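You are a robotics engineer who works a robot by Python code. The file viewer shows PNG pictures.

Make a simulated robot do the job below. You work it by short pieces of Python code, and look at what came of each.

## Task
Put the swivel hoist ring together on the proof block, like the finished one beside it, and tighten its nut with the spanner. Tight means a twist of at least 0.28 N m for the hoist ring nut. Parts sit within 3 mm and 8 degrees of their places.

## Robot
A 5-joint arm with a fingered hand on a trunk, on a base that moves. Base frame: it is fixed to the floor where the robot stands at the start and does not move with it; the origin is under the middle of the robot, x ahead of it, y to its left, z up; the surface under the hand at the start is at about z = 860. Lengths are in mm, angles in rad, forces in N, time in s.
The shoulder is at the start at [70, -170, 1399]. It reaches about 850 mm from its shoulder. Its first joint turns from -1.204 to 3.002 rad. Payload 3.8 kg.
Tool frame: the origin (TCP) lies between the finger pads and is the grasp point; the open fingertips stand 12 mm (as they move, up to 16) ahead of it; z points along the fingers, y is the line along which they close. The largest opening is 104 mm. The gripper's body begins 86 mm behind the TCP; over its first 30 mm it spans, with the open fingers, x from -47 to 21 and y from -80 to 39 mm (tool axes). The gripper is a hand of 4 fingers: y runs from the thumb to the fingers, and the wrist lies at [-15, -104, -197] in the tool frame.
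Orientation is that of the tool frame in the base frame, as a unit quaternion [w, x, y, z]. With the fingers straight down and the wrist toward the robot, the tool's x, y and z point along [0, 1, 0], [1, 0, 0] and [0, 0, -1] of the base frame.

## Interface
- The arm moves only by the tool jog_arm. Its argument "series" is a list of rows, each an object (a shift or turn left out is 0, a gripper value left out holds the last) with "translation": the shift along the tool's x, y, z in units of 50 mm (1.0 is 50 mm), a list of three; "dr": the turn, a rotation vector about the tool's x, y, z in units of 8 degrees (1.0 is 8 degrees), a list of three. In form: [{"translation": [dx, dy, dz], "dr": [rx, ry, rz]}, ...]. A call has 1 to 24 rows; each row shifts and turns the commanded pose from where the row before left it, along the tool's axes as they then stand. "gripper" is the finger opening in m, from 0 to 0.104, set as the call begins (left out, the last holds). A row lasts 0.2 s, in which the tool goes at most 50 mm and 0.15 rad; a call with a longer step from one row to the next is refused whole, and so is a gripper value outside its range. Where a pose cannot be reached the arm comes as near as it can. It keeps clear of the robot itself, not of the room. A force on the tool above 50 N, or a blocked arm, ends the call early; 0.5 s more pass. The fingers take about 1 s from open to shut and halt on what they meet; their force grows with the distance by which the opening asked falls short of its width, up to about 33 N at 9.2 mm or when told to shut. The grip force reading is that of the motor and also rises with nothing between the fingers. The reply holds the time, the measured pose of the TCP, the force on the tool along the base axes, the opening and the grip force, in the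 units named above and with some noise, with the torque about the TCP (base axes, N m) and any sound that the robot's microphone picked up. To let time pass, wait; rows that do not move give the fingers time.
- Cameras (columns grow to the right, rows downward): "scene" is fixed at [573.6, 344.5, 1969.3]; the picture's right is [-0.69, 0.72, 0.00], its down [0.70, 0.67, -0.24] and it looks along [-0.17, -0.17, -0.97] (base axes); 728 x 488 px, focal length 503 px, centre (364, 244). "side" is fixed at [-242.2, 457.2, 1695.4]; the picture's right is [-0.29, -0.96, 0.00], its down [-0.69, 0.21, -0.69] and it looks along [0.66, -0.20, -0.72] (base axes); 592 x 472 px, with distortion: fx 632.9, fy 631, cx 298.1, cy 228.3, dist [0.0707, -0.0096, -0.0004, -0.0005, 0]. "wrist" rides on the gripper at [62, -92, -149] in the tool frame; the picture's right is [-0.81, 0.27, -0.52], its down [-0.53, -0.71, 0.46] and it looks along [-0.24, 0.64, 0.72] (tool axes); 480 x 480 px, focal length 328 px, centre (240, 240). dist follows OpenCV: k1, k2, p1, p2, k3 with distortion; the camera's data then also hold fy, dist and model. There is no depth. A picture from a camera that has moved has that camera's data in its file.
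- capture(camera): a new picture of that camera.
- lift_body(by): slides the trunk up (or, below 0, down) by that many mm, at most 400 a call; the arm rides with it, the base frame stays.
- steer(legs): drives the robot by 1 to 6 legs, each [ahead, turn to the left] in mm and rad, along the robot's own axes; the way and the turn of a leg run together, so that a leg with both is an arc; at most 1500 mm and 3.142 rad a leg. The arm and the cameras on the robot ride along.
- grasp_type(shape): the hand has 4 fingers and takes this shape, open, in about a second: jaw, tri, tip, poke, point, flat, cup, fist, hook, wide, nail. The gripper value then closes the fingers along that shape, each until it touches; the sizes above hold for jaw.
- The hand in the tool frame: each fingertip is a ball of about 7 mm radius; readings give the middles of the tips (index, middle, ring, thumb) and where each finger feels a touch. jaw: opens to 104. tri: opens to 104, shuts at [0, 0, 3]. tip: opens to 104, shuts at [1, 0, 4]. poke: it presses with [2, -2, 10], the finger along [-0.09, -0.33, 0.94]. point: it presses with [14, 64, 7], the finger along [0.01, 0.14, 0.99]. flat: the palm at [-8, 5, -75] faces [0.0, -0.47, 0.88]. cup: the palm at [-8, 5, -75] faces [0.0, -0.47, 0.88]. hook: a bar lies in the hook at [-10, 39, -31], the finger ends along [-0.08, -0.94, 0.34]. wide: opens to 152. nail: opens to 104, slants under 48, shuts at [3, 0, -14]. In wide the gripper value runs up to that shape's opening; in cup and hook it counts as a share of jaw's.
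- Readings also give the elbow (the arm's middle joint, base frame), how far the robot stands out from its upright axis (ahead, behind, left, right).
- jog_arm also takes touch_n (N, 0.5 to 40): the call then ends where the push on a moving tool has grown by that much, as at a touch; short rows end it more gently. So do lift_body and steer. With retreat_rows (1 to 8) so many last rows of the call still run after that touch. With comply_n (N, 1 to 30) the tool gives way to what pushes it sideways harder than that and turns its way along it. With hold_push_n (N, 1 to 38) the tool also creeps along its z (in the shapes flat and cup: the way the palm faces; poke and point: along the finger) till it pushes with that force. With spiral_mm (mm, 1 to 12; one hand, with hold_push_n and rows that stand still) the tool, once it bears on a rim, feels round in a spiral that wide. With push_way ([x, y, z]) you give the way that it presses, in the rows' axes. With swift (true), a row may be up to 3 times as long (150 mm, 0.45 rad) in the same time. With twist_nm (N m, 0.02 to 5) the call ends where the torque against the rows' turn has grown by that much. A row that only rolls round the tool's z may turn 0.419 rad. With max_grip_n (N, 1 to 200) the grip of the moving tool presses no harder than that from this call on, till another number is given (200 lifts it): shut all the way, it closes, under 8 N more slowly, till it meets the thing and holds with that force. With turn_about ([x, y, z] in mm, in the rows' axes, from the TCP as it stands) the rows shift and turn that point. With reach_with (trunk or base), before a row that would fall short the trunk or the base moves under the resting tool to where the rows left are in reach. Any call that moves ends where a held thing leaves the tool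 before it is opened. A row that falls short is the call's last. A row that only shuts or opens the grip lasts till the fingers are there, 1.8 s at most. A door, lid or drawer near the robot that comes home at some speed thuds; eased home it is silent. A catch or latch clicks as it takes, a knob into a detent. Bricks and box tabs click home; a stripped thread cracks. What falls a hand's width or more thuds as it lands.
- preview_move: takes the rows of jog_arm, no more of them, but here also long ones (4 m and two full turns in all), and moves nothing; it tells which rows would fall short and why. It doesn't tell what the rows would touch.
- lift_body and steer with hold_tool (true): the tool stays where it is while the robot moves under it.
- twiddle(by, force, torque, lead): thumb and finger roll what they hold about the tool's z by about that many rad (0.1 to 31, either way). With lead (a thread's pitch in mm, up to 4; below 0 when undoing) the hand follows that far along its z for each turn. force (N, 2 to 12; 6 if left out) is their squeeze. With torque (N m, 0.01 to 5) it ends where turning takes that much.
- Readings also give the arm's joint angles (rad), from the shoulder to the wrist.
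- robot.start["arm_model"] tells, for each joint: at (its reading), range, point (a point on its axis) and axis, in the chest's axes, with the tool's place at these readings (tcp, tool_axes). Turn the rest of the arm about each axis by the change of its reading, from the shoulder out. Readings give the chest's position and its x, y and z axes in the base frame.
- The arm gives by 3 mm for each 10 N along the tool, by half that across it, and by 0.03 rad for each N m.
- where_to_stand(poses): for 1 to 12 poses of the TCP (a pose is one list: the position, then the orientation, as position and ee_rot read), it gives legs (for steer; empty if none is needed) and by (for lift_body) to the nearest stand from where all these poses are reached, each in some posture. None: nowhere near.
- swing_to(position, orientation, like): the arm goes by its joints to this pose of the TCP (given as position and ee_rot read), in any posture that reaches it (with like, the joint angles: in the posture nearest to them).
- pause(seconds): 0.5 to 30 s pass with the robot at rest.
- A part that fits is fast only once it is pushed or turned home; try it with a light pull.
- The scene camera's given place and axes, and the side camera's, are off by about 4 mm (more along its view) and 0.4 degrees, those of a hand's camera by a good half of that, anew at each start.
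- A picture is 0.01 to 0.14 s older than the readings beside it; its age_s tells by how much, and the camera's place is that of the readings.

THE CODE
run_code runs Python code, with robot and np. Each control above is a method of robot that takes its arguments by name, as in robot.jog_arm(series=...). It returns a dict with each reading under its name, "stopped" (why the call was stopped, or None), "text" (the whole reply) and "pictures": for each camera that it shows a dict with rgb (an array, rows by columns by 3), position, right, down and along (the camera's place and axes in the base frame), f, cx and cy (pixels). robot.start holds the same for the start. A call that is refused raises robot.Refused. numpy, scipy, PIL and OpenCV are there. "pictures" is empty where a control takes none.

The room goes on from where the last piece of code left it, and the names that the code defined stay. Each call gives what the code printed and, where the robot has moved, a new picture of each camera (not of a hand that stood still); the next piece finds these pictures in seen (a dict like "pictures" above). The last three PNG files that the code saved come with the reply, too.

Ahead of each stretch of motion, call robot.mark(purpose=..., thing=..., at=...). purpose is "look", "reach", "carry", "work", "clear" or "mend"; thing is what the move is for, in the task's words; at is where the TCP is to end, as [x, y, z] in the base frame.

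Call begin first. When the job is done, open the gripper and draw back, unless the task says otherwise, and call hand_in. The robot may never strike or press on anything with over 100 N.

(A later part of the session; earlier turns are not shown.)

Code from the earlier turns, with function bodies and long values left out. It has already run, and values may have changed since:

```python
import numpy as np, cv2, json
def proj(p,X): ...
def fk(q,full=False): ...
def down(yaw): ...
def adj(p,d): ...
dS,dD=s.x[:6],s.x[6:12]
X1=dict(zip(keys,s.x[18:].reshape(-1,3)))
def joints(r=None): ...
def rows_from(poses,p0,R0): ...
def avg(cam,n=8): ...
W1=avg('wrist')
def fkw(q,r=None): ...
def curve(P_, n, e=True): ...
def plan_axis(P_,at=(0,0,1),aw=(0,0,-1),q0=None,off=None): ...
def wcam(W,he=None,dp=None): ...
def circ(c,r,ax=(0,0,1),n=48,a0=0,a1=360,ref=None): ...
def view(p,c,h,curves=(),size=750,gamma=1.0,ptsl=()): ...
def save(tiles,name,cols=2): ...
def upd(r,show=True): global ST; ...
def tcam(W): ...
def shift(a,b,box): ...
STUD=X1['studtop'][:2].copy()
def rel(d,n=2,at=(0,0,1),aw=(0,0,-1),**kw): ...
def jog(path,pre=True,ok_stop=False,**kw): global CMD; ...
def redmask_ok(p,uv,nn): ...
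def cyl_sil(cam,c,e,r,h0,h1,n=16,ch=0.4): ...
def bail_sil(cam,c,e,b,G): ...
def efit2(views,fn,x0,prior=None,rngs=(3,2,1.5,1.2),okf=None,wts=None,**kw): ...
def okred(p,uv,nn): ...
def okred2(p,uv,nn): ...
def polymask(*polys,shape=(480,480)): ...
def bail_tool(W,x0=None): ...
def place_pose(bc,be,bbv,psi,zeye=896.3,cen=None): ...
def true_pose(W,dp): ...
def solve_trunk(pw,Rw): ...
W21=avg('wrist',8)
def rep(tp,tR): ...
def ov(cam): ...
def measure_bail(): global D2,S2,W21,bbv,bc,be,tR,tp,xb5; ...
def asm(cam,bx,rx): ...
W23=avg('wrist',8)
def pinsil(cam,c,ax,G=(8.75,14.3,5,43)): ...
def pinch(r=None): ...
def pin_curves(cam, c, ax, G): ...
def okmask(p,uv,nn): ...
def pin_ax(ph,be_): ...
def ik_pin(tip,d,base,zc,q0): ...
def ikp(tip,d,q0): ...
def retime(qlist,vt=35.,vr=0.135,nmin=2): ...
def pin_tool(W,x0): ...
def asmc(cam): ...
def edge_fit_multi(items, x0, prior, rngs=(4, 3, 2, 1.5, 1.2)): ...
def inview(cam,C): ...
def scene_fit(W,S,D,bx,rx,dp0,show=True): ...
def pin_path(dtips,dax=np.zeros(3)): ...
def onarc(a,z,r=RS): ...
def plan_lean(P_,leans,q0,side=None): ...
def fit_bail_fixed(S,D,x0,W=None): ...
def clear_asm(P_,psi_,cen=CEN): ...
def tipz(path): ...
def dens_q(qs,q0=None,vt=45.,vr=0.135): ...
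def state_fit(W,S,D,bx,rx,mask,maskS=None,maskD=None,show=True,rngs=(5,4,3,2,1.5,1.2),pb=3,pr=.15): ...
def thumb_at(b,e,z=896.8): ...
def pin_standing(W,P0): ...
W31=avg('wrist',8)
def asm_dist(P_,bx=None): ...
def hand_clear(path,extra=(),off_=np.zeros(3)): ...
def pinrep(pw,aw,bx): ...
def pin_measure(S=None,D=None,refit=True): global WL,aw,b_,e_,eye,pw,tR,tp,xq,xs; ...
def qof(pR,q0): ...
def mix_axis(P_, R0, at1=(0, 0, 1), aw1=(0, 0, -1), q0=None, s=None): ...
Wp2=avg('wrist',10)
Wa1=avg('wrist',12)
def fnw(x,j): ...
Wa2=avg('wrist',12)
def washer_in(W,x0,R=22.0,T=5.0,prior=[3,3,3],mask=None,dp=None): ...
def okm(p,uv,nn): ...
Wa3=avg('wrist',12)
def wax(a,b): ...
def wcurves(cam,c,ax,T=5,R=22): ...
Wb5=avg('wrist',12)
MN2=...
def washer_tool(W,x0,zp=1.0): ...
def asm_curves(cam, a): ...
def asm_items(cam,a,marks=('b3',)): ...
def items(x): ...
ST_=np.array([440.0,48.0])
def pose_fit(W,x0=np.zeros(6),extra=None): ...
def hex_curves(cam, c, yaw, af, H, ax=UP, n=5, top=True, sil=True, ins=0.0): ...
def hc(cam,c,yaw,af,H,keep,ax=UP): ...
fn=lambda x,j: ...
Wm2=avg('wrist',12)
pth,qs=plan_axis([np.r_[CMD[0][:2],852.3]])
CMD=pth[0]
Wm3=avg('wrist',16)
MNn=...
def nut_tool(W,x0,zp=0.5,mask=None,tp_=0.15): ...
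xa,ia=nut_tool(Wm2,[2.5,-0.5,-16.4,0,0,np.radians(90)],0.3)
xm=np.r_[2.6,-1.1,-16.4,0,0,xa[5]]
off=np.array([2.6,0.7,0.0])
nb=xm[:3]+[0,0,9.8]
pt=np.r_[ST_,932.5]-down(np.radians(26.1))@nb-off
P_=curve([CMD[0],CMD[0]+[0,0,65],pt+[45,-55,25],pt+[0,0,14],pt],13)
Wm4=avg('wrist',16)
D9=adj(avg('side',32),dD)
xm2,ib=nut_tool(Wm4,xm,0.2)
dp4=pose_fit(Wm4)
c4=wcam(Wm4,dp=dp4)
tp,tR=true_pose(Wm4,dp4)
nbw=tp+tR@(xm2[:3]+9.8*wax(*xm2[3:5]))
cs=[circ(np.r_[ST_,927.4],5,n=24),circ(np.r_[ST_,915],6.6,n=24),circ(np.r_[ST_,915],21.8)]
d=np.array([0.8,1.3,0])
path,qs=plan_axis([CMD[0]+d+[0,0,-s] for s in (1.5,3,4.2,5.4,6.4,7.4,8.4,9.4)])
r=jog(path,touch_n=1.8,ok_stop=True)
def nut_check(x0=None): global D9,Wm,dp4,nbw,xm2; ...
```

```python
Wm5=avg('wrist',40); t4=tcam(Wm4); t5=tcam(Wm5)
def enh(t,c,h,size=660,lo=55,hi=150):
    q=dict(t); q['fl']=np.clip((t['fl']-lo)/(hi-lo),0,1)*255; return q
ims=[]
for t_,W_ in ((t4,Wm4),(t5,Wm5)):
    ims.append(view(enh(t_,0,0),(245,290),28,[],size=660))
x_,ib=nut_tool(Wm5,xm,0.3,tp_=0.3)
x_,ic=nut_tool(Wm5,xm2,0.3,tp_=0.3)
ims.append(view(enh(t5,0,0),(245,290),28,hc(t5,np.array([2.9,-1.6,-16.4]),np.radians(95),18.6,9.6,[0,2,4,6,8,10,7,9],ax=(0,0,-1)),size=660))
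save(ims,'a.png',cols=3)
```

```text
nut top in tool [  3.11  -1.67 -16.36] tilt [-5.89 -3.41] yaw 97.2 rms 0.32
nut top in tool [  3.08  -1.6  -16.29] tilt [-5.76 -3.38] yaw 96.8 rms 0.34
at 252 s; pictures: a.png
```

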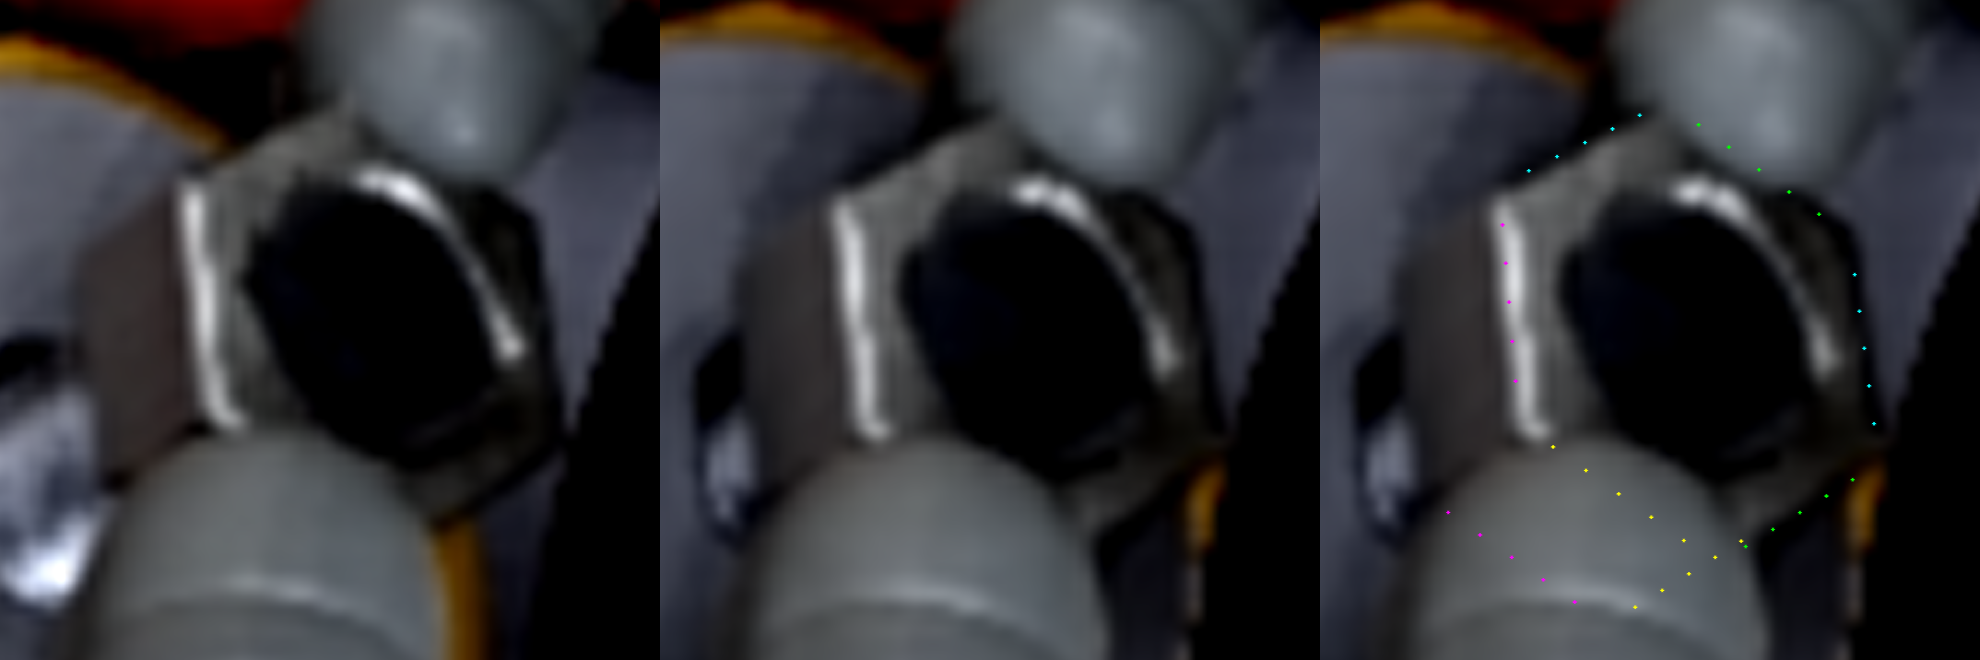

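```python
robot.mark(purpose='work',thing='hoist ring nut',at=[442.5,46.5,909.0])
r=upd(robot.twiddle(by=6.3,force=5,torque=0.06,lead=1.75)); print(r['text'])
Wt1=avg('wrist',24); D9=adj(avg('side',32),dD); dp4=pose_fit(Wt1); c4=wcam(Wt1,dp=dp4); print(true_pose(Wt1,dp4)[0])
cs=[circ(np.r_[ST_,927.4],5,n=24)]
save([view(c4,(240,295),45,cs,size=800,gamma=0.7),view(D9,proj(D9,np.r_[STUD,926])[0],20,[],size=800,gamma=0.7)],'a.png',cols=2)
```

```text
clock: 274.1 | position: [441.7, 46.8, 916.1] | force: [-0.9, -0.6, -0.5] | ft_torque: [0.0, -0.05, -0.02] | grip_width: 22.3 | gripper_force: 0.0 | fingertips: [[7.2, 18.1, -14.0], [-8.3, -3.0, -49.0], [-26.1, -6.1, -57.2], [-2.1, -19.1, -15.6]] | touch: [-, -, -, [-0.7, -11.5, -13.4]] | joint angles: [-0.211, 0.005, 0.0, 1.78, 0.0, -0.934, 0.016] | fingers rolled: 6.283 | strokes: 11
clock: 274.1
position: [441.7, 46.8, 916.1]
ee_rot: [-0.005, 0.53, 0.848, -0.003]
force: [-0.9, -0.6, -0.5]
ft_torque: [0.0, -0.05, -0.02]
grip_width: 22.3
gripper_force: 0.0
shape: nail
fingertips: [[7.2, 18.1, -14.0], [-8.3, -3.0, -49.0], [-26.1, -6.1, -57.2], [-2.1, -19.1, -15.6]]
touch: [-, -, -, [-0.7, -11.5, -13.4]]
joint angles: [-0.211, 0.005, 0.0, 1.78, 0.0, -0.934, 0.016]
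elbow: [105.2, -140.0, 1146.4]
trunk travel left (down, up): [-935.0, 5.0]
robot x, y, heading: [9.2, -1.1, 0.467]
stands out: [475.0, 272.0, 309.0, 309.0]
chest position: [2.7, 0.4, 1482.8]
chest axes: [[0.8931, 0.4498, 0.0003], [-0.4498, 0.8931, 0.0002], [-0.0001, -0.0003, 1.0]]
fingers rolled: 6.283
strokes: 11
dp [ 1.03 -0.32 -0.63] [1.4  1.33 2.64] rms 0.26
[442.73  46.48 915.47]
at 274 s; pictures: scene, wrist, side, a.png
```

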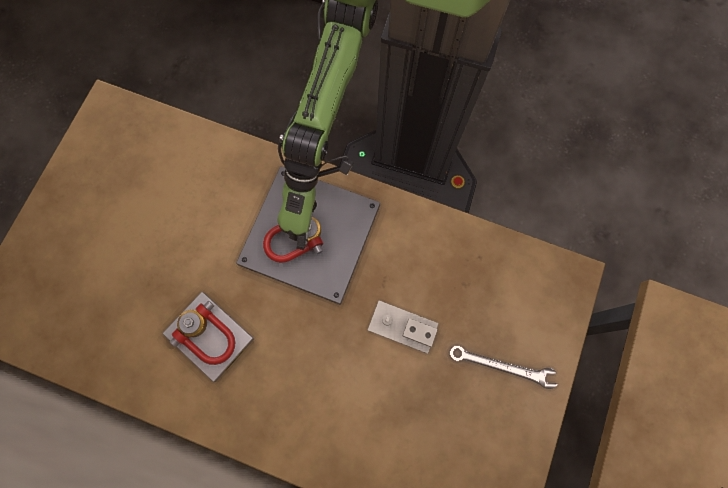

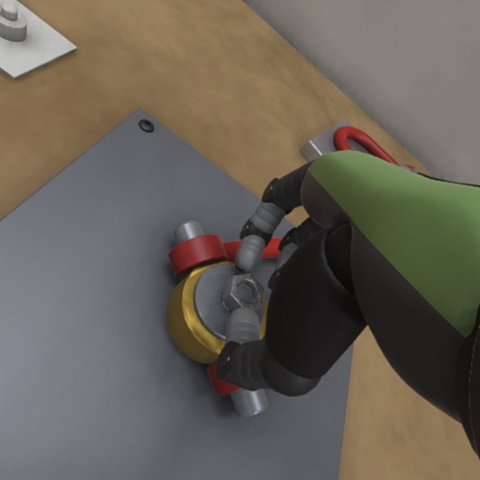

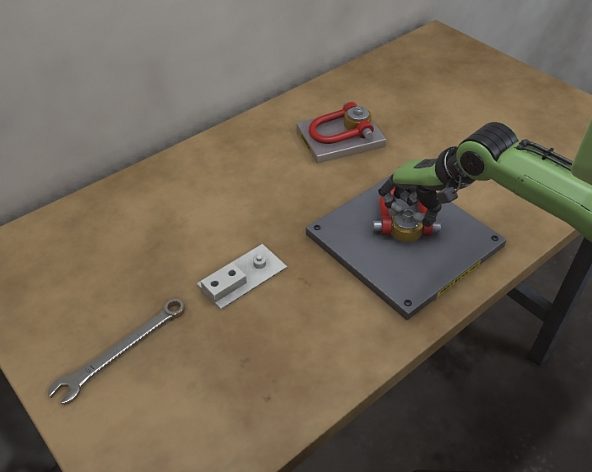

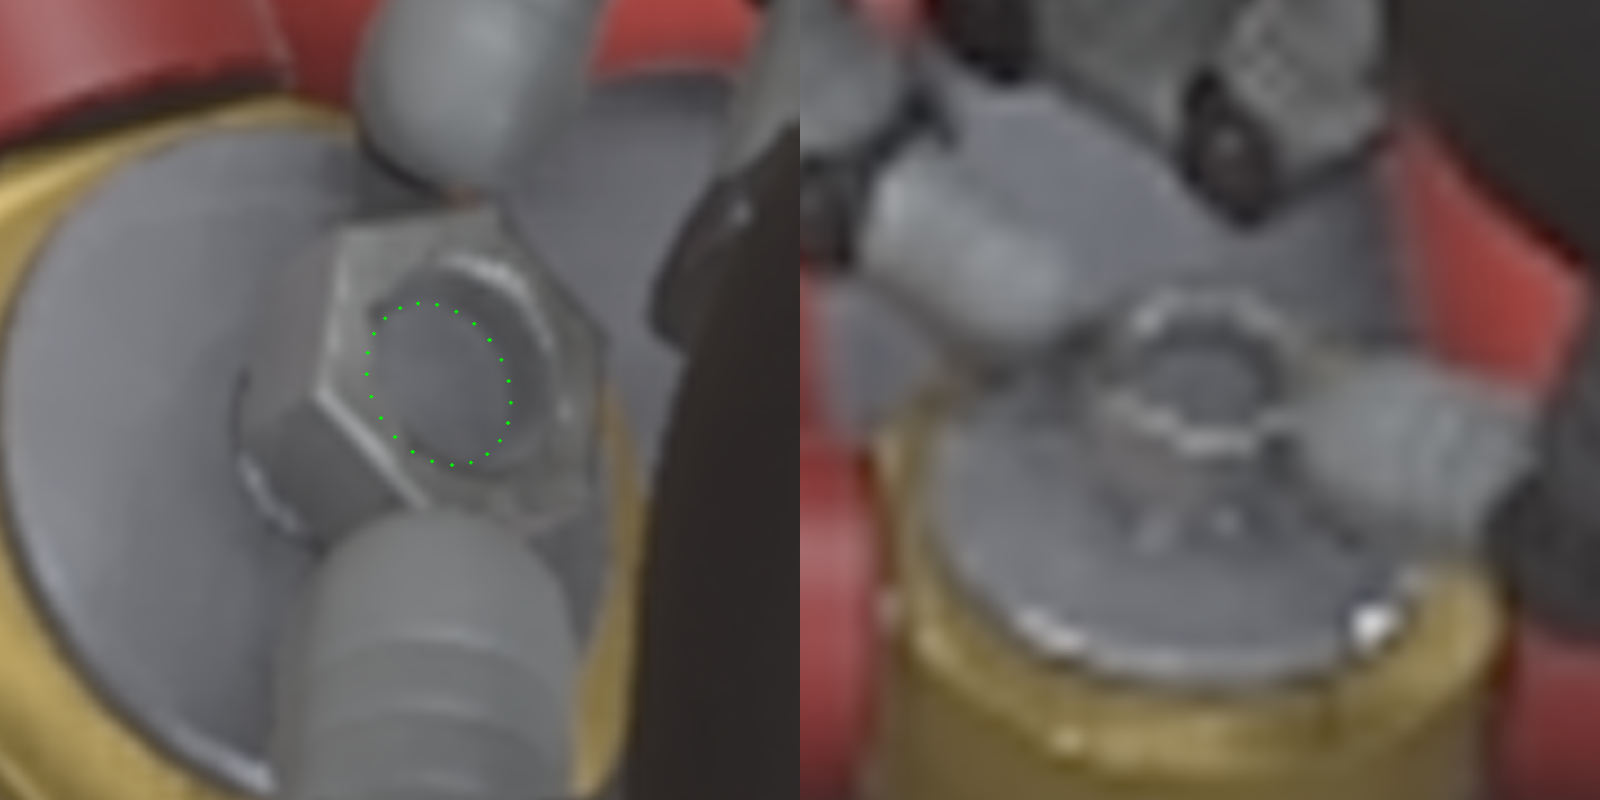

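```python
def nut_world(W,dp,z0,yaw0=None,mask=None,tl=0.1,D=None):
    c=wcam(W,dp=dp); c['mask']=np.zeros((480,480),np.uint8) if mask is None else mask
    def cur(x,cam,keep=None):
        ax=np.array([x[3],x[4],1.]); ax/=np.linalg.norm(ax); cc=np.array(x[:3])
        if keep is None: return [i for i,C in enumerate(hex_curves(cam,cc,x[5],18.6,9.6,ax=ax)) if C is not None]
        return hc(cam,cc,x[5],18.6,9.6,keep,ax=ax)+[circ(cc-0.3*ax,6.3,ax,n=24)]
    best=None
    for yw in ([yaw0] if yaw0 is not None else np.radians(np.arange(0,60,10))):
        x0=np.r_[ST_,z0,0,0,yw]; kp=cur(x0,c); fn=lambda x,j:cur(x,c,kp)
        x,e,E=efit2([c],fn,x0,prior=[.25,.25,2,tl,tl,.3],okf=okmask,rngs=(2.5,1.5,1.0),minr=1.5)
        sc=e/len(E[0])
        if best is None or sc<best[0]: best=(sc,x,e,E,fn(x,0))
    sc,x,e,E,cs=best
    print('nut top',x[:3],'tilt',np.degrees(x[3:5]),'flat normal %.1f rms %.2f n %d'%(np.degrees(x[5])%60,e,len(E[0])))
    return x,view(c,proj(c,x[:3])[0],17*c['f']/np.linalg.norm(c['position']-x[:3]),cs,size=660,gamma=0.7,ptsl=E[0])
Mt=polymask([(226,318),(235,308),(247,306),(258,318),(262,330),(267,290),(480,200),(480,480),(200,480)],[(232,240),(265,240),(258,270),(245,272),(234,266)])
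xw1,i1=nut_world(Wt1,dp4,930.5,mask=Mt); save([i1],'a.png',cols=1)
```

```text
nut top [439.73  48.03 930.55] tilt [ 1.35 -2.57] flat normal 7.2 rms 0.33 n 46
at 274 s; pictures: a.png
```

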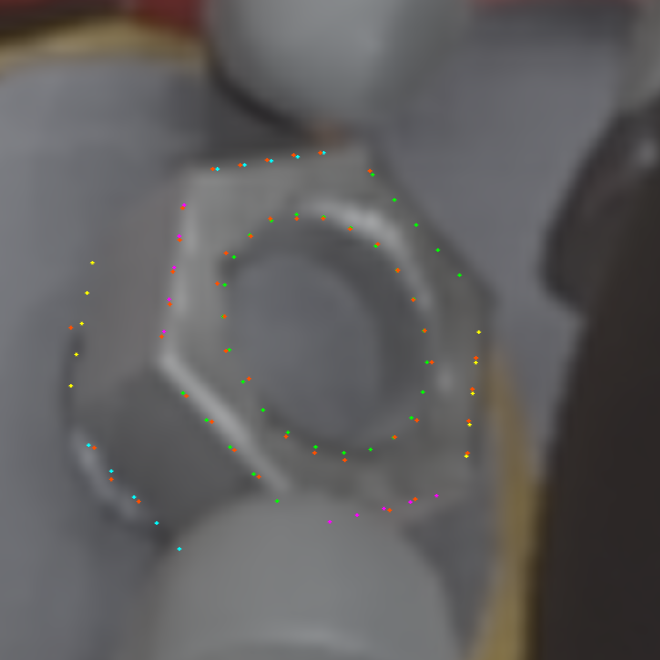

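```python
r=upd(robot.twiddle(by=16,force=5,torque=0.06,lead=1.75)); print(r['text'][-200:], r['stopped'])
Wt2=avg('wrist',24); D9=adj(avg('side',32),dD); dp4=pose_fit(Wt2); c4=wcam(Wt2,dp=dp4); print(true_pose(Wt2,dp4)[0])
xw2,i1=nut_world(Wt2,dp4,926,mask=Mt)
save([i1,view(c4,(240,295),70,[],size=660,gamma=0.7),view(D9,proj(D9,np.r_[STUD,920])[0],22,[],size=660,gamma=0.7)],'a.png',cols=3)
```

```text
clock: 327.6 | position: [443.5, 47.8, 913.7] | force: [0.2, 0.3, 0.3] | mean force: [-0.58, -0.99, 0.55] | ft_torque: [-0.01, 0.01, -0.02] | grip_width: 23.0 | gripper_force: 0.0 | fingertips: [[7.1, 18.9, -13.5], [-8.3, -3.0, -49.0], [-26.1, -6.1, -57.2], [-2.1, -19.1, -15.6]] | joint angles: [-0.211, 0.003, 0.0, 1.772, 0.0, -0.927, 0.016] | fingers rolled: 15.987 | strokes: 26
.467]
stands out: [475.0, 272.0, 309.0, 309.0]
chest position: [3.0, 0.6, 1482.8]
chest axes: [[0.8932, 0.4497, 0.0], [-0.4497, 0.8932, 0.0001], [0.0, -0.0001, 1.0]]
fingers rolled: 15.987
strokes: 26 None
dp [-0.73 -0.95 -0.7 ] [2.81 2.44 0.95] rms 0.27
[442.77  46.85 913.  ]
nut top [440.03  48.46 925.41] tilt [-0.11  0.59] flat normal 12.5 rms 0.35 n 42
at 328 s; pictures: scene, wrist, side, a.png
```

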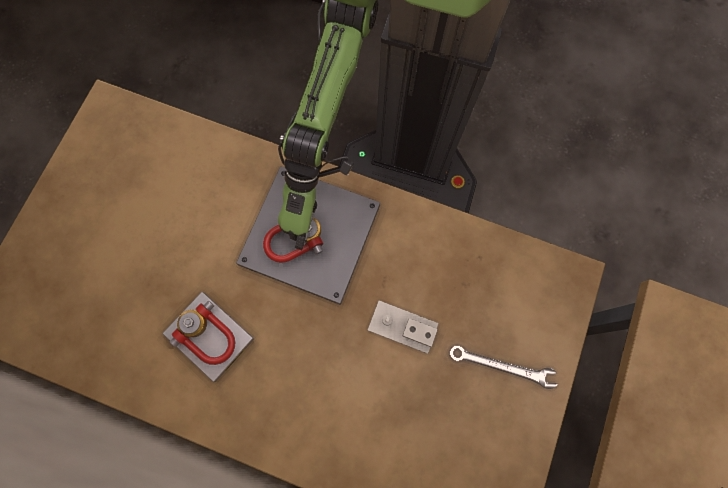

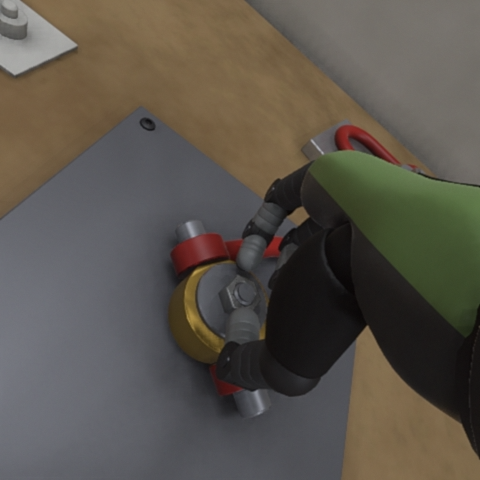

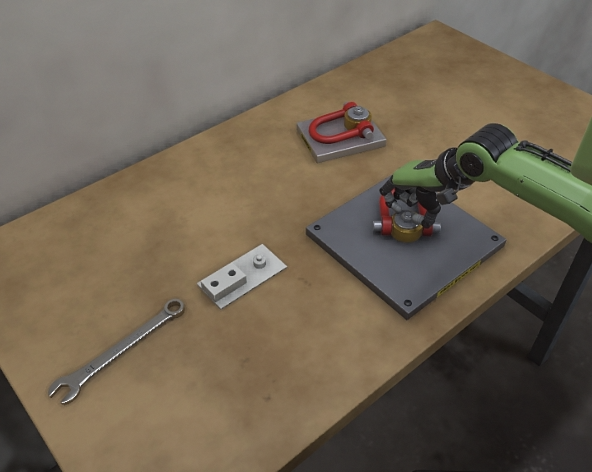

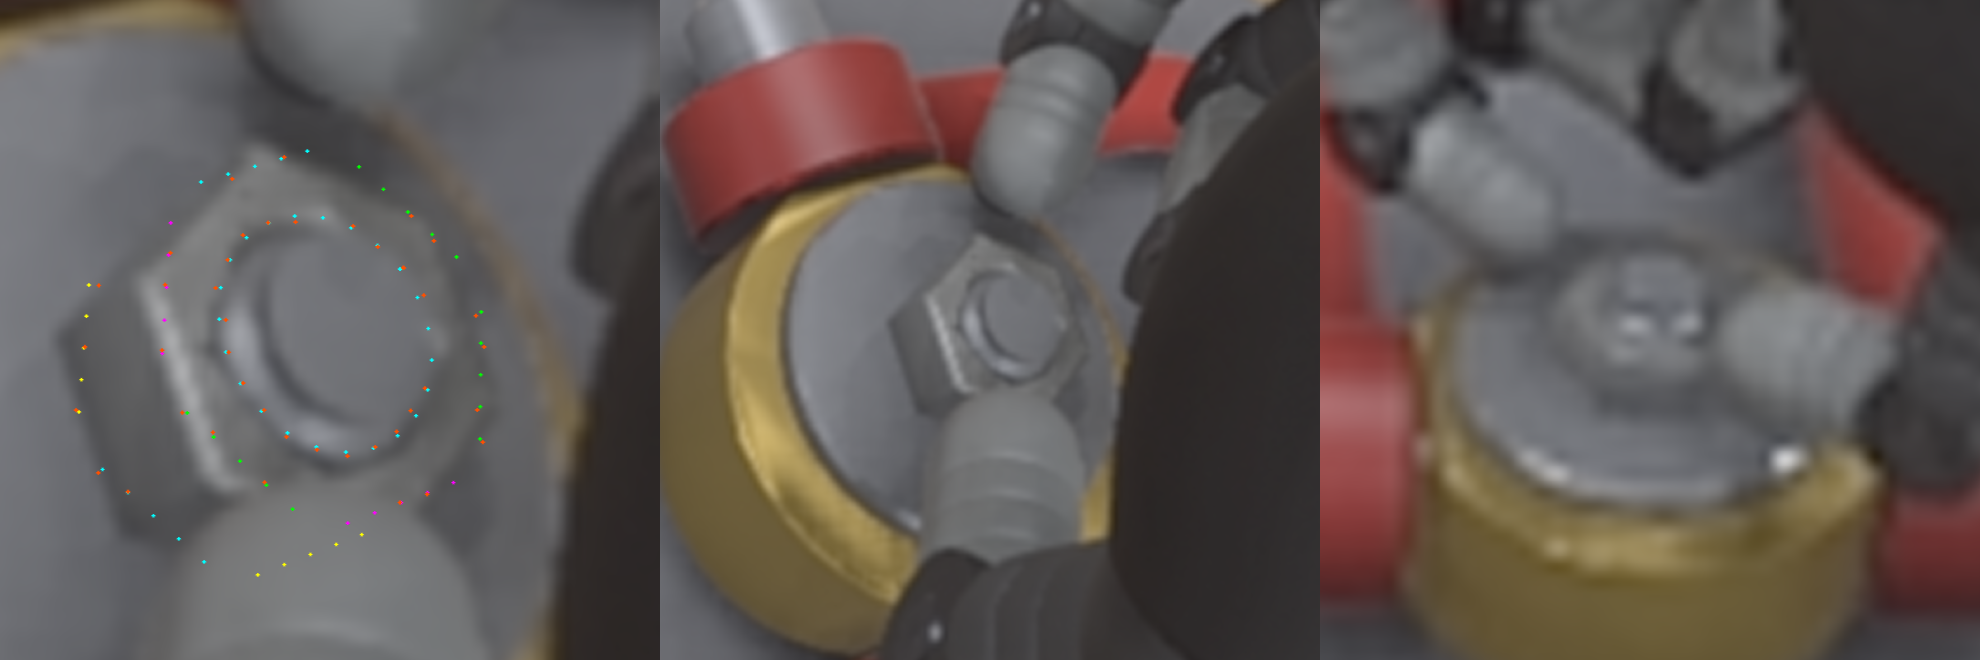

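```python
print(fkw(joints())[0])
pth,qs=plan_axis([np.array([440.33,46.75,913.2])]); CMD=pth[0]
r=rel([0,0,-2.2],n=2,touch_n=3,ok_stop=True)
r=upd(robot.twiddle(by=6.3,force=6,torque=0.06,lead=1.75)); print(r['text'][-300:], r['stopped'])
Wt3=avg('wrist',24); D9=adj(avg('side',32),dD); dp4=pose_fit(Wt3); c4=wcam(Wt3,dp=dp4); print(true_pose(Wt3,dp4)[0])
save([view(c4,(243,292),28,[],size=660,gamma=0.7),view(c4,(240,295),70,[],size=660,gamma=0.7),view(D9,proj(D9,np.r_[STUD,920])[0],22,[],size=660,gamma=0.7)],'a.png',cols=3)
```

```text
[442.04  47.71 913.92]
clock: 328.3 | position: [443.4, 47.0, 911.1] | force: [-0.1, 0.1, -0.1] | ft_torque: [-0.01, 0.02, 0.03] | grip_width: 25.9 | gripper_force: 0.0 | fingertips: [[3.0, 20.0, -13.8], [-8.2, -3.8, -47.9], [-25.0, -7.2, -55.2], [2.7, -21.0, -14.9]] | joint angles: [-0.209, 0.005, 0.0, 1.766, 0.0, -0.922, 0.016]
   cmd [440.33  46.75 911.  ] fk [443.24  47.27 912.78] yaw 26.0
clock: 354.9 | position: [443.2, 46.8, 911.0] | force: [0.1, 0.0, 0.2] | mean force: [0.02, -0.66, 1.22] | ft_torque: [-0.01, 0.03, 0.01] | grip_width: 21.7 | gripper_force: 0.0 | fingertips: [[8.1, 19.6, -12.9], [-8.2, -3.4, -49.9], [-25.7, -6.0, -58.5], [-2.8, -17.6, -14.7]] | joint angles: [-0.209, 0.003, 0.0, 1.759, 0.0, -0.915, 0.016] | fingers rolled: 6.266 | strokes: 12
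105.0, -137.5, 1143.2]
trunk travel left (down, up): [-935.0, 5.0]
robot x, y, heading: [9.2, -1.1, 0.467]
stands out: [475.0, 272.0, 309.0, 309.0]
chest position: [3.0, 0.6, 1482.8]
chest axes: [[0.8931, 0.4499, 0.0], [-0.4499, 0.8931, 0.0001], [0.0, -0.0001, 1.0]]
fingers rolled: 6.266
strokes: 12 None
dp [-0.54  0.32 -1.04] [ 1.22  3.02 -1.34] rms 0.24
[442.66  47.12 909.96]
at 355 s; pictures: scene, wrist, side, a.png
```

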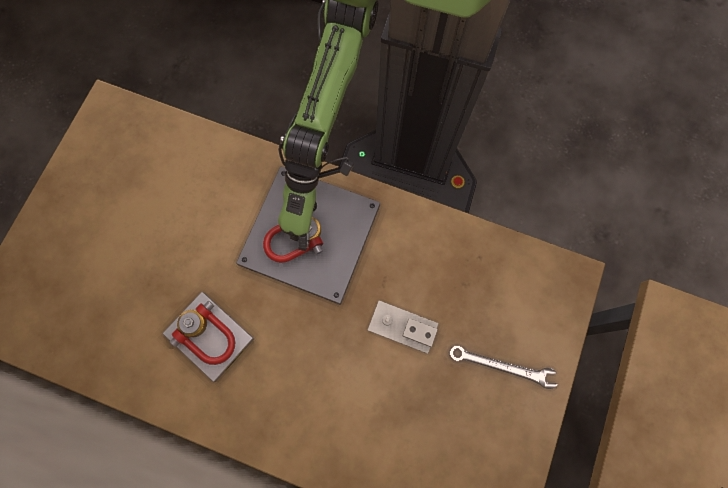

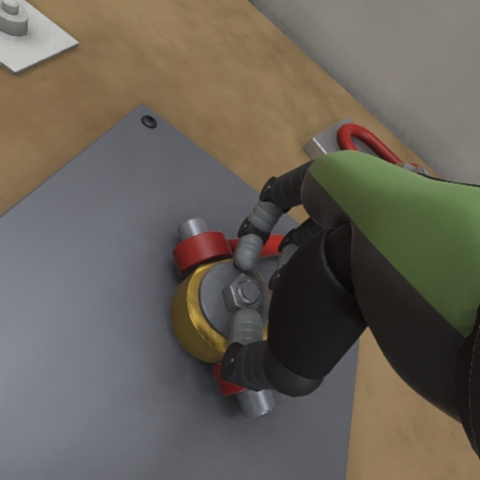

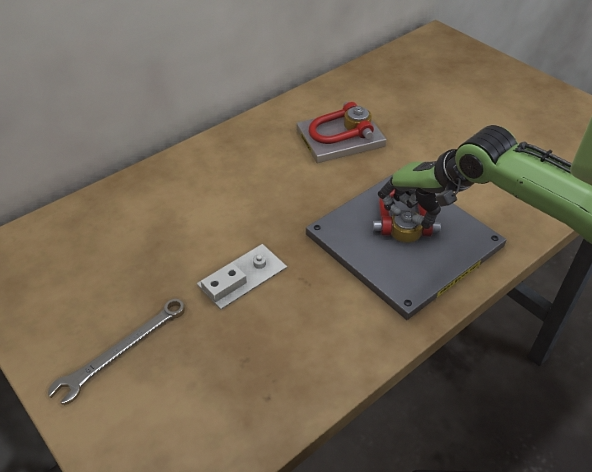

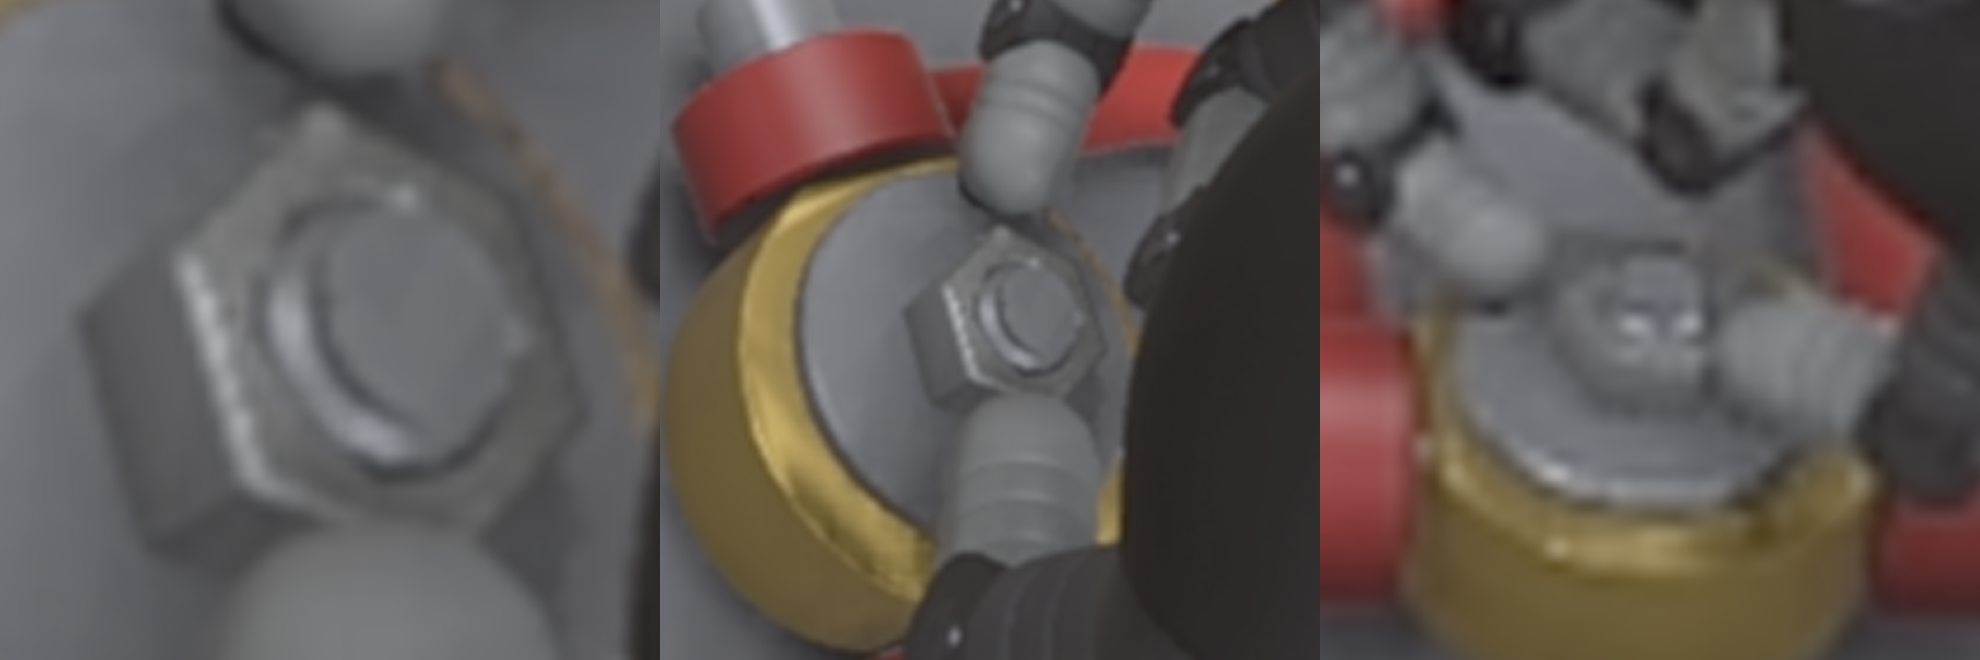

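```python
Mt3=polymask([(228,320),(236,310),(249,308),(260,318),(266,330),(268,290),(480,200),(480,480),(200,480)],[(230,240),(265,240),(256,268),(245,272),(232,266)])
dp2=pose_fit(Wt2); dp3=pose_fit(Wt3); ims=[]
for W_,dp_,M_ in ((Wt2,dp2,Mt),(Wt3,dp3,Mt3)):
    x_,i_=nut_world(W_,dp_,925.2,yaw0=np.radians(40),mask=M_,tl=0.01); ims.append(i_)
    c_=wcam(W_,dp=dp_); c_['mask']=MN2
    y,e,E=efit2([c_],lambda y,j:[circ(y,5.0,n=16,a0=90,a1=250)],[440,48,927.4],prior=[.2,.2,2],rngs=(1.5,1)); print('stud top',y)
    y,e,E=efit2([c_],lambda y,j:[circ(y,21.8,n=30,a0=70,a1=200)],[440,48,915],prior=[.3,.3,2],rngs=(2,1.2)); print('washer top',y)
xnut=x_
c_=wcam(Wp2); sm=np.r_[X1['m_top'][:2],0]
ims.append(view(c_,proj(c_,sm+[0,0,920])[0],22,[],size=660,gamma=0.8))
save(ims,'a.png',cols=3)
```

```text
dp [-0.73 -0.95 -0.7 ] [2.81 2.44 0.95] rms 0.27
dp [-0.54  0.32 -1.04] [ 1.22  3.02 -1.34] rms 0.24
nut top [439.94  48.47 924.81] tilt [0.38 0.83] flat normal 39.7 rms 0.43 n 48
stud top [439.97  47.92 927.38]
washer top [439.93  48.19 913.79]
nut top [439.88  48.57 924.87] tilt [0.73 1.89] flat normal 35.7 rms 0.46 n 42
stud top [440.    47.99 927.61]
washer top [440.11  48.06 913.33]
at 355 s; pictures: a.png
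```

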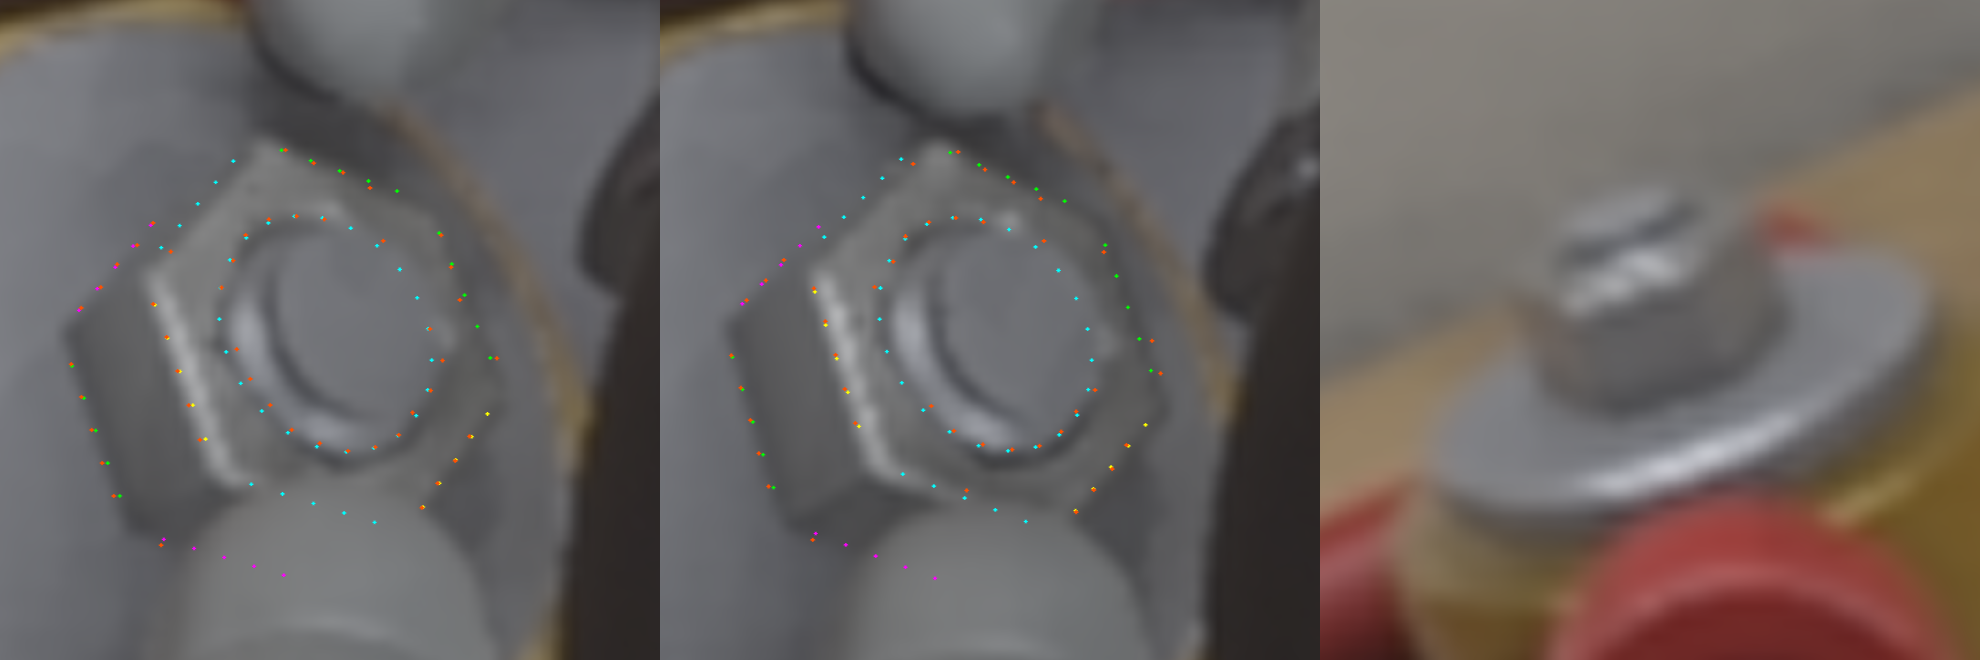

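```python
SR=np.array([407.6,465.6,871.]); SM=np.array([352,562,866.]); SJ=np.array([302,648,865.])
ims=[]
for nm in ('Wa1','Wa2','Wa3','Wb5','Wb4','W1','W20','W21','W23','W30','W31'):
    W=globals()[nm]; c=wcam(W); o=[]
    for P_ in (SR,SM,SJ):
        u=proj(c,P_)[0]; o.append((u.round(0),round(np.linalg.norm(c['position']-P_)),(P_-c['position'])@c['along']>0))
    print(nm,c['position'].round(0),o)
S9=adj(avg('scene',48),dS); D9=adj(avg('side',48),dD)
save([view(S9,proj(S9,SM)[0],62,[],size=950,gamma=1.0),view(D9,proj(D9,SM)[0],80,[],size=950,gamma=0.8)],'a.png',cols=2)
ims=[view(wcam(W),proj(wcam(W),SR)[0],42*328/((SR-wcam(W)['position'])@wcam(W)['along']),[],size=500,gamma=0.7) for W in (Wa1,Wa2,Wa3,Wb5,W1,W21,W23,W31)]
save(ims,'b.png',cols=4)
```

```text
Wa1 [ 319.  234. 1120.] [(array([107., 135.]), 351, np.True_), (array([28., 52.]), 416, np.True_), (array([-42., -25.]), 487, np.True_)]
Wa2 [ 354.  280. 1050.] [(array([ 87., 111.]), 263, np.True_), (array([-22.,  -4.]), 337, np.True_), (array([-119., -110.]), 415, np.True_)]
Wa3 [ 356.  278. 1030.] [(array([87., 87.]), 251, np.True_), (array([-29., -36.]), 328, np.True_), (array([-133., -149.]), 408, np.True_)]
Wb5 [ 351.  272. 1054.] [(array([ 87., 107.]), 272, np.True_), (array([-19.,  -5.]), 346, np.True_), (array([-114., -108.]), 424, np.True_)]
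Wb4 [ 352.  273. 1043.] [(array([88., 99.]), 264, np.True_), (array([-22., -16.]), 339, np.True_), (array([-120., -123.]), 418, np.True_)]
W1 [ 178.  406. 1302.] [(array([224., 419.]), 492, np.True_), (array([198., 336.]), 495, np.True_), (array([179., 273.]), 515, np.True_)]
W20 [ 299.  -11. 1093.] [(array([235.,  60.]), 537, np.True_), (array([209.,   7.]), 619, np.True_), (array([189., -37.]), 698, np.True_)]
W21 [ 303.  -17. 1037.] [(array([249.,  31.]), 521, np.True_), (array([216., -20.]), 606, np.True_), (array([192., -61.]), 687, np.True_)]
W23 [404. 192. 990.] [(array([216., 240.]), 299, np.True_), (array([248., 194.]), 394, np.True_), (array([269., 169.]), 484, np.True_)]
W30 [ 309.  265. 1004.] [(array([178., 210.]), 260, np.True_), (array([210., 112.]), 331, np.True_), (array([234.,  48.]), 408, np.True_)]
W31 [307. 263. 961.] [(array([230., 214.]), 244, np.True_), (array([254., 112.]), 317, np.True_), (array([273.,  46.]), 397, np.True_)]
at 355 s; pictures: a.png, b.png
```

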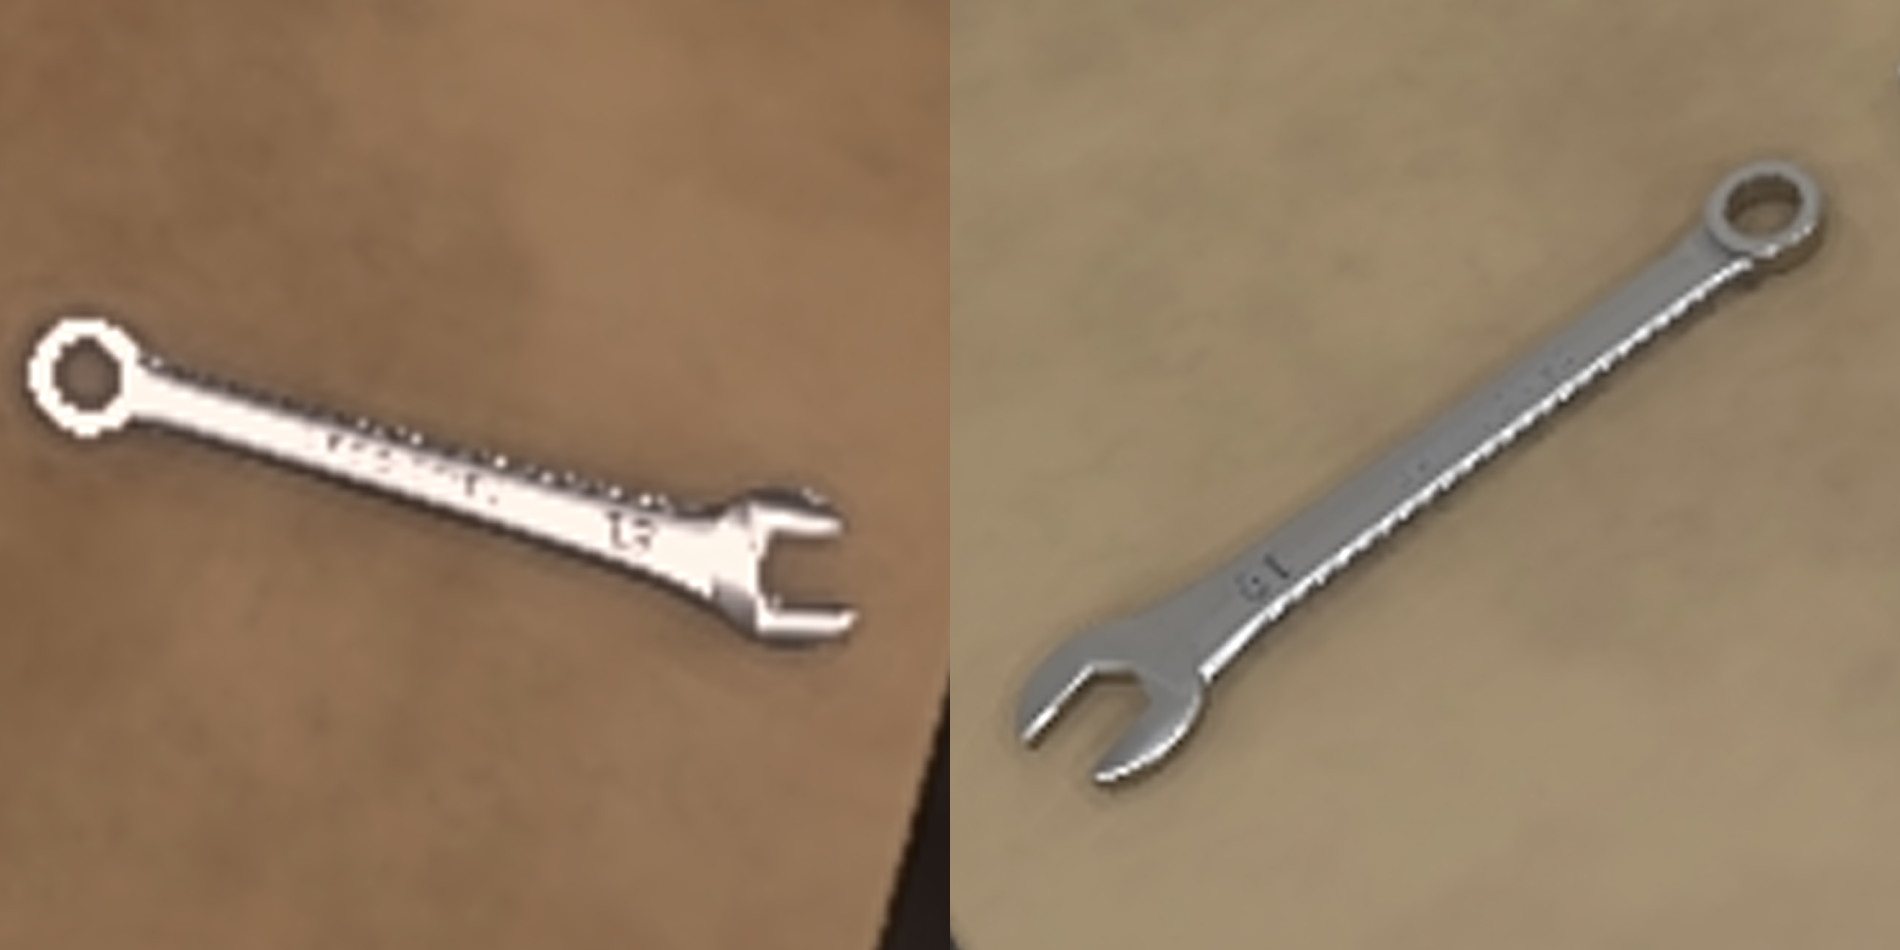

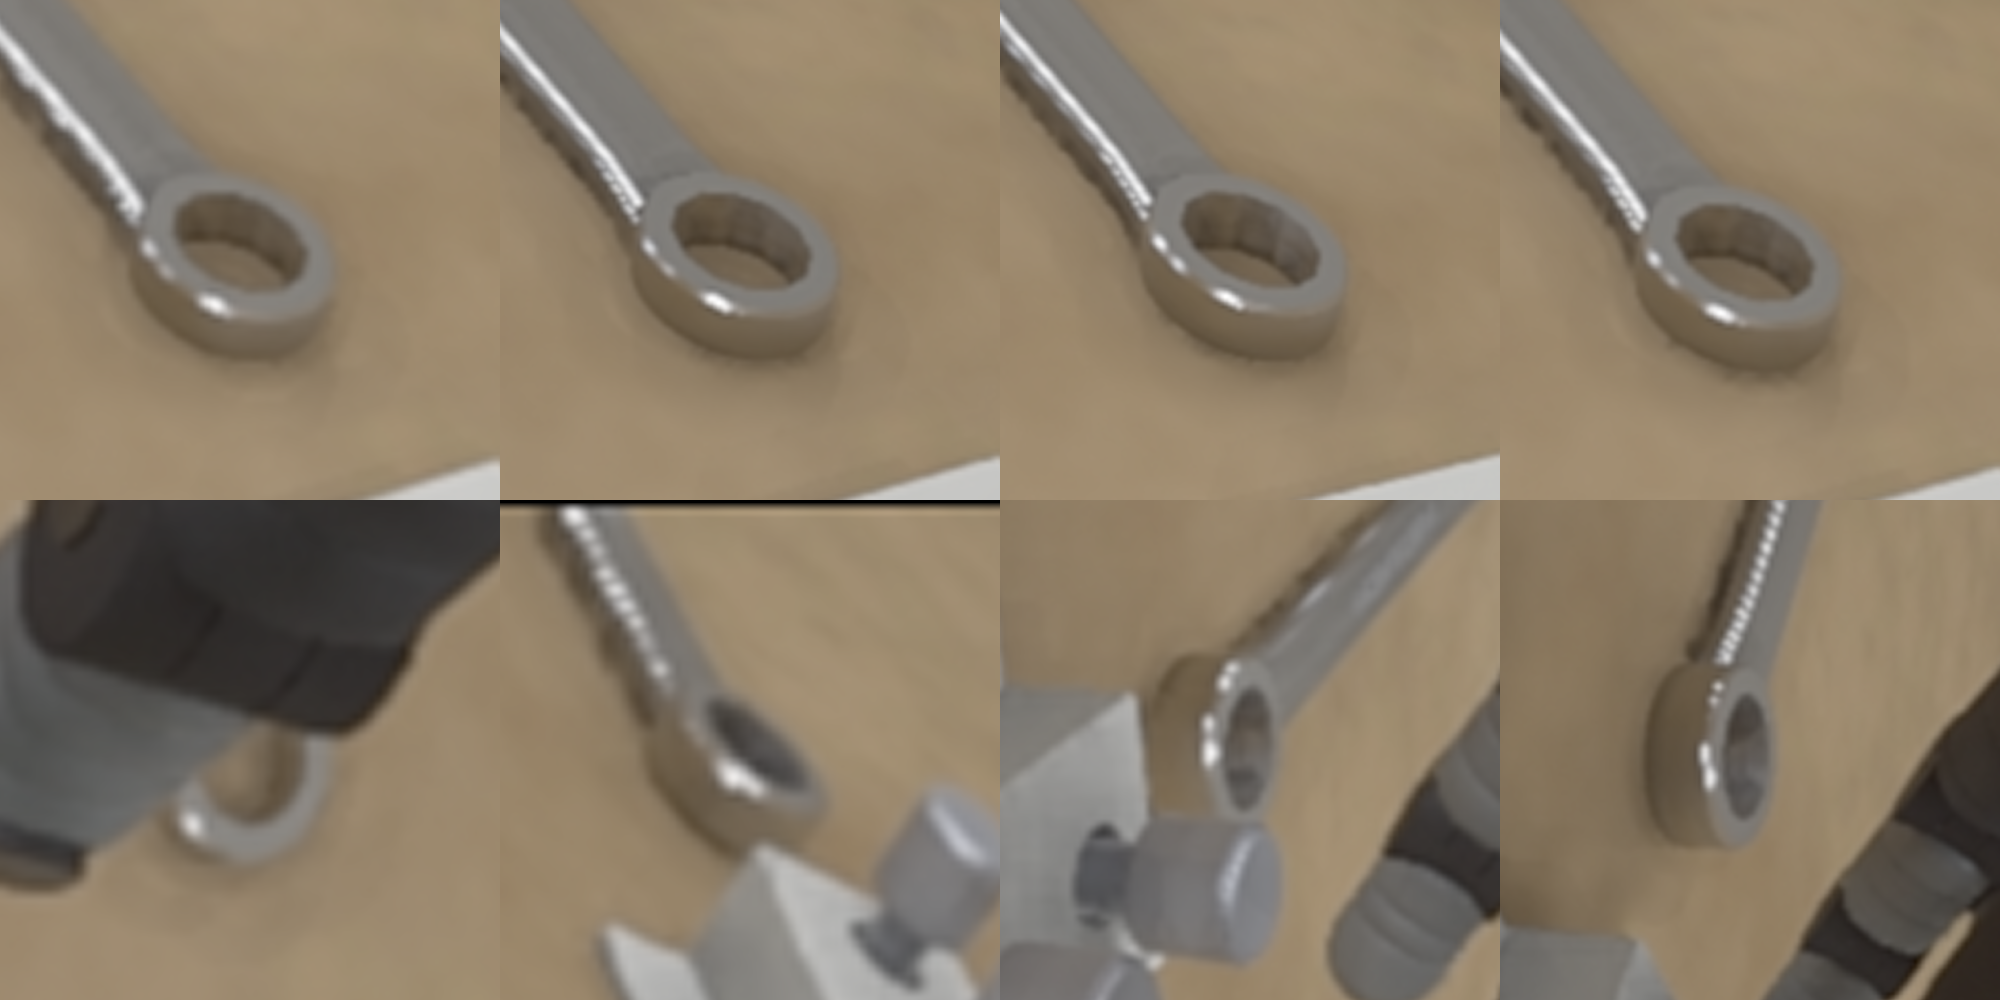

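```python
print(robot.start['arm_model'])
P_,R,pts=fk(np.array([0,0,1.0,-0.5,0]),True); print(P_,R,pts)
```

```text
{'at': [0.50545, 0.00017, 0.0, 2.13628, 0.0, -1.99596, 0.00017], 'range': [[-1.15192, 2.96706], [-0.40143, 2.56563], [0.0, 0.0], [0.03491, 2.51327], [0.0, 0.0], [-2.00713, 2.00713], [-3.00197, 3.00197]], 'point': [[69.9, -100.2, 0.1], [69.9, -169.4, 0.1], [119.2, -169.4, -89.0], [260.3, -169.5, -282.6], [329.8, -169.5, -217.2], [422.1, -169.5, -48.0], [455.2, -169.5, -92.0]], 'axis': [[0.0, -1.0, 0.0001], [-0.8749, -0.0001, -0.4843], [0.0, 0.0, 0.0], [-0.0001, -1.0, 0.0003], [0.0, 0.0, 0.0], [-0.0001, -1.0, 0.0003], [0.6019, -0.0003, -0.7985]], 'slides': [False, False, False, False, False, False, False], 'tcp': [526.6, -154.5, -245.3], 'tool_axes': [[0.0003, 1.0, -0.0001], [1.0, -0.0003, 0.0001], [0.0001, -0.0001, -1.0]]}
[ 396.88 -154.5  -727.85] [[ 0.    0.99 -0.15]
 [ 1.   -0.   -0.  ]
 [-0.   -0.15 -0.99]] [array([  69.9, -100.2,    0.1]), array([  69.9, -169.4,    0.1]), array([  99.6 , -169.45, -339.44]), array([ 322.15, -169.53, -517.46]), array([ 348.51, -169.52, -565.8 ])]
at 355 s; pictures: none, as the robot has not moved
```

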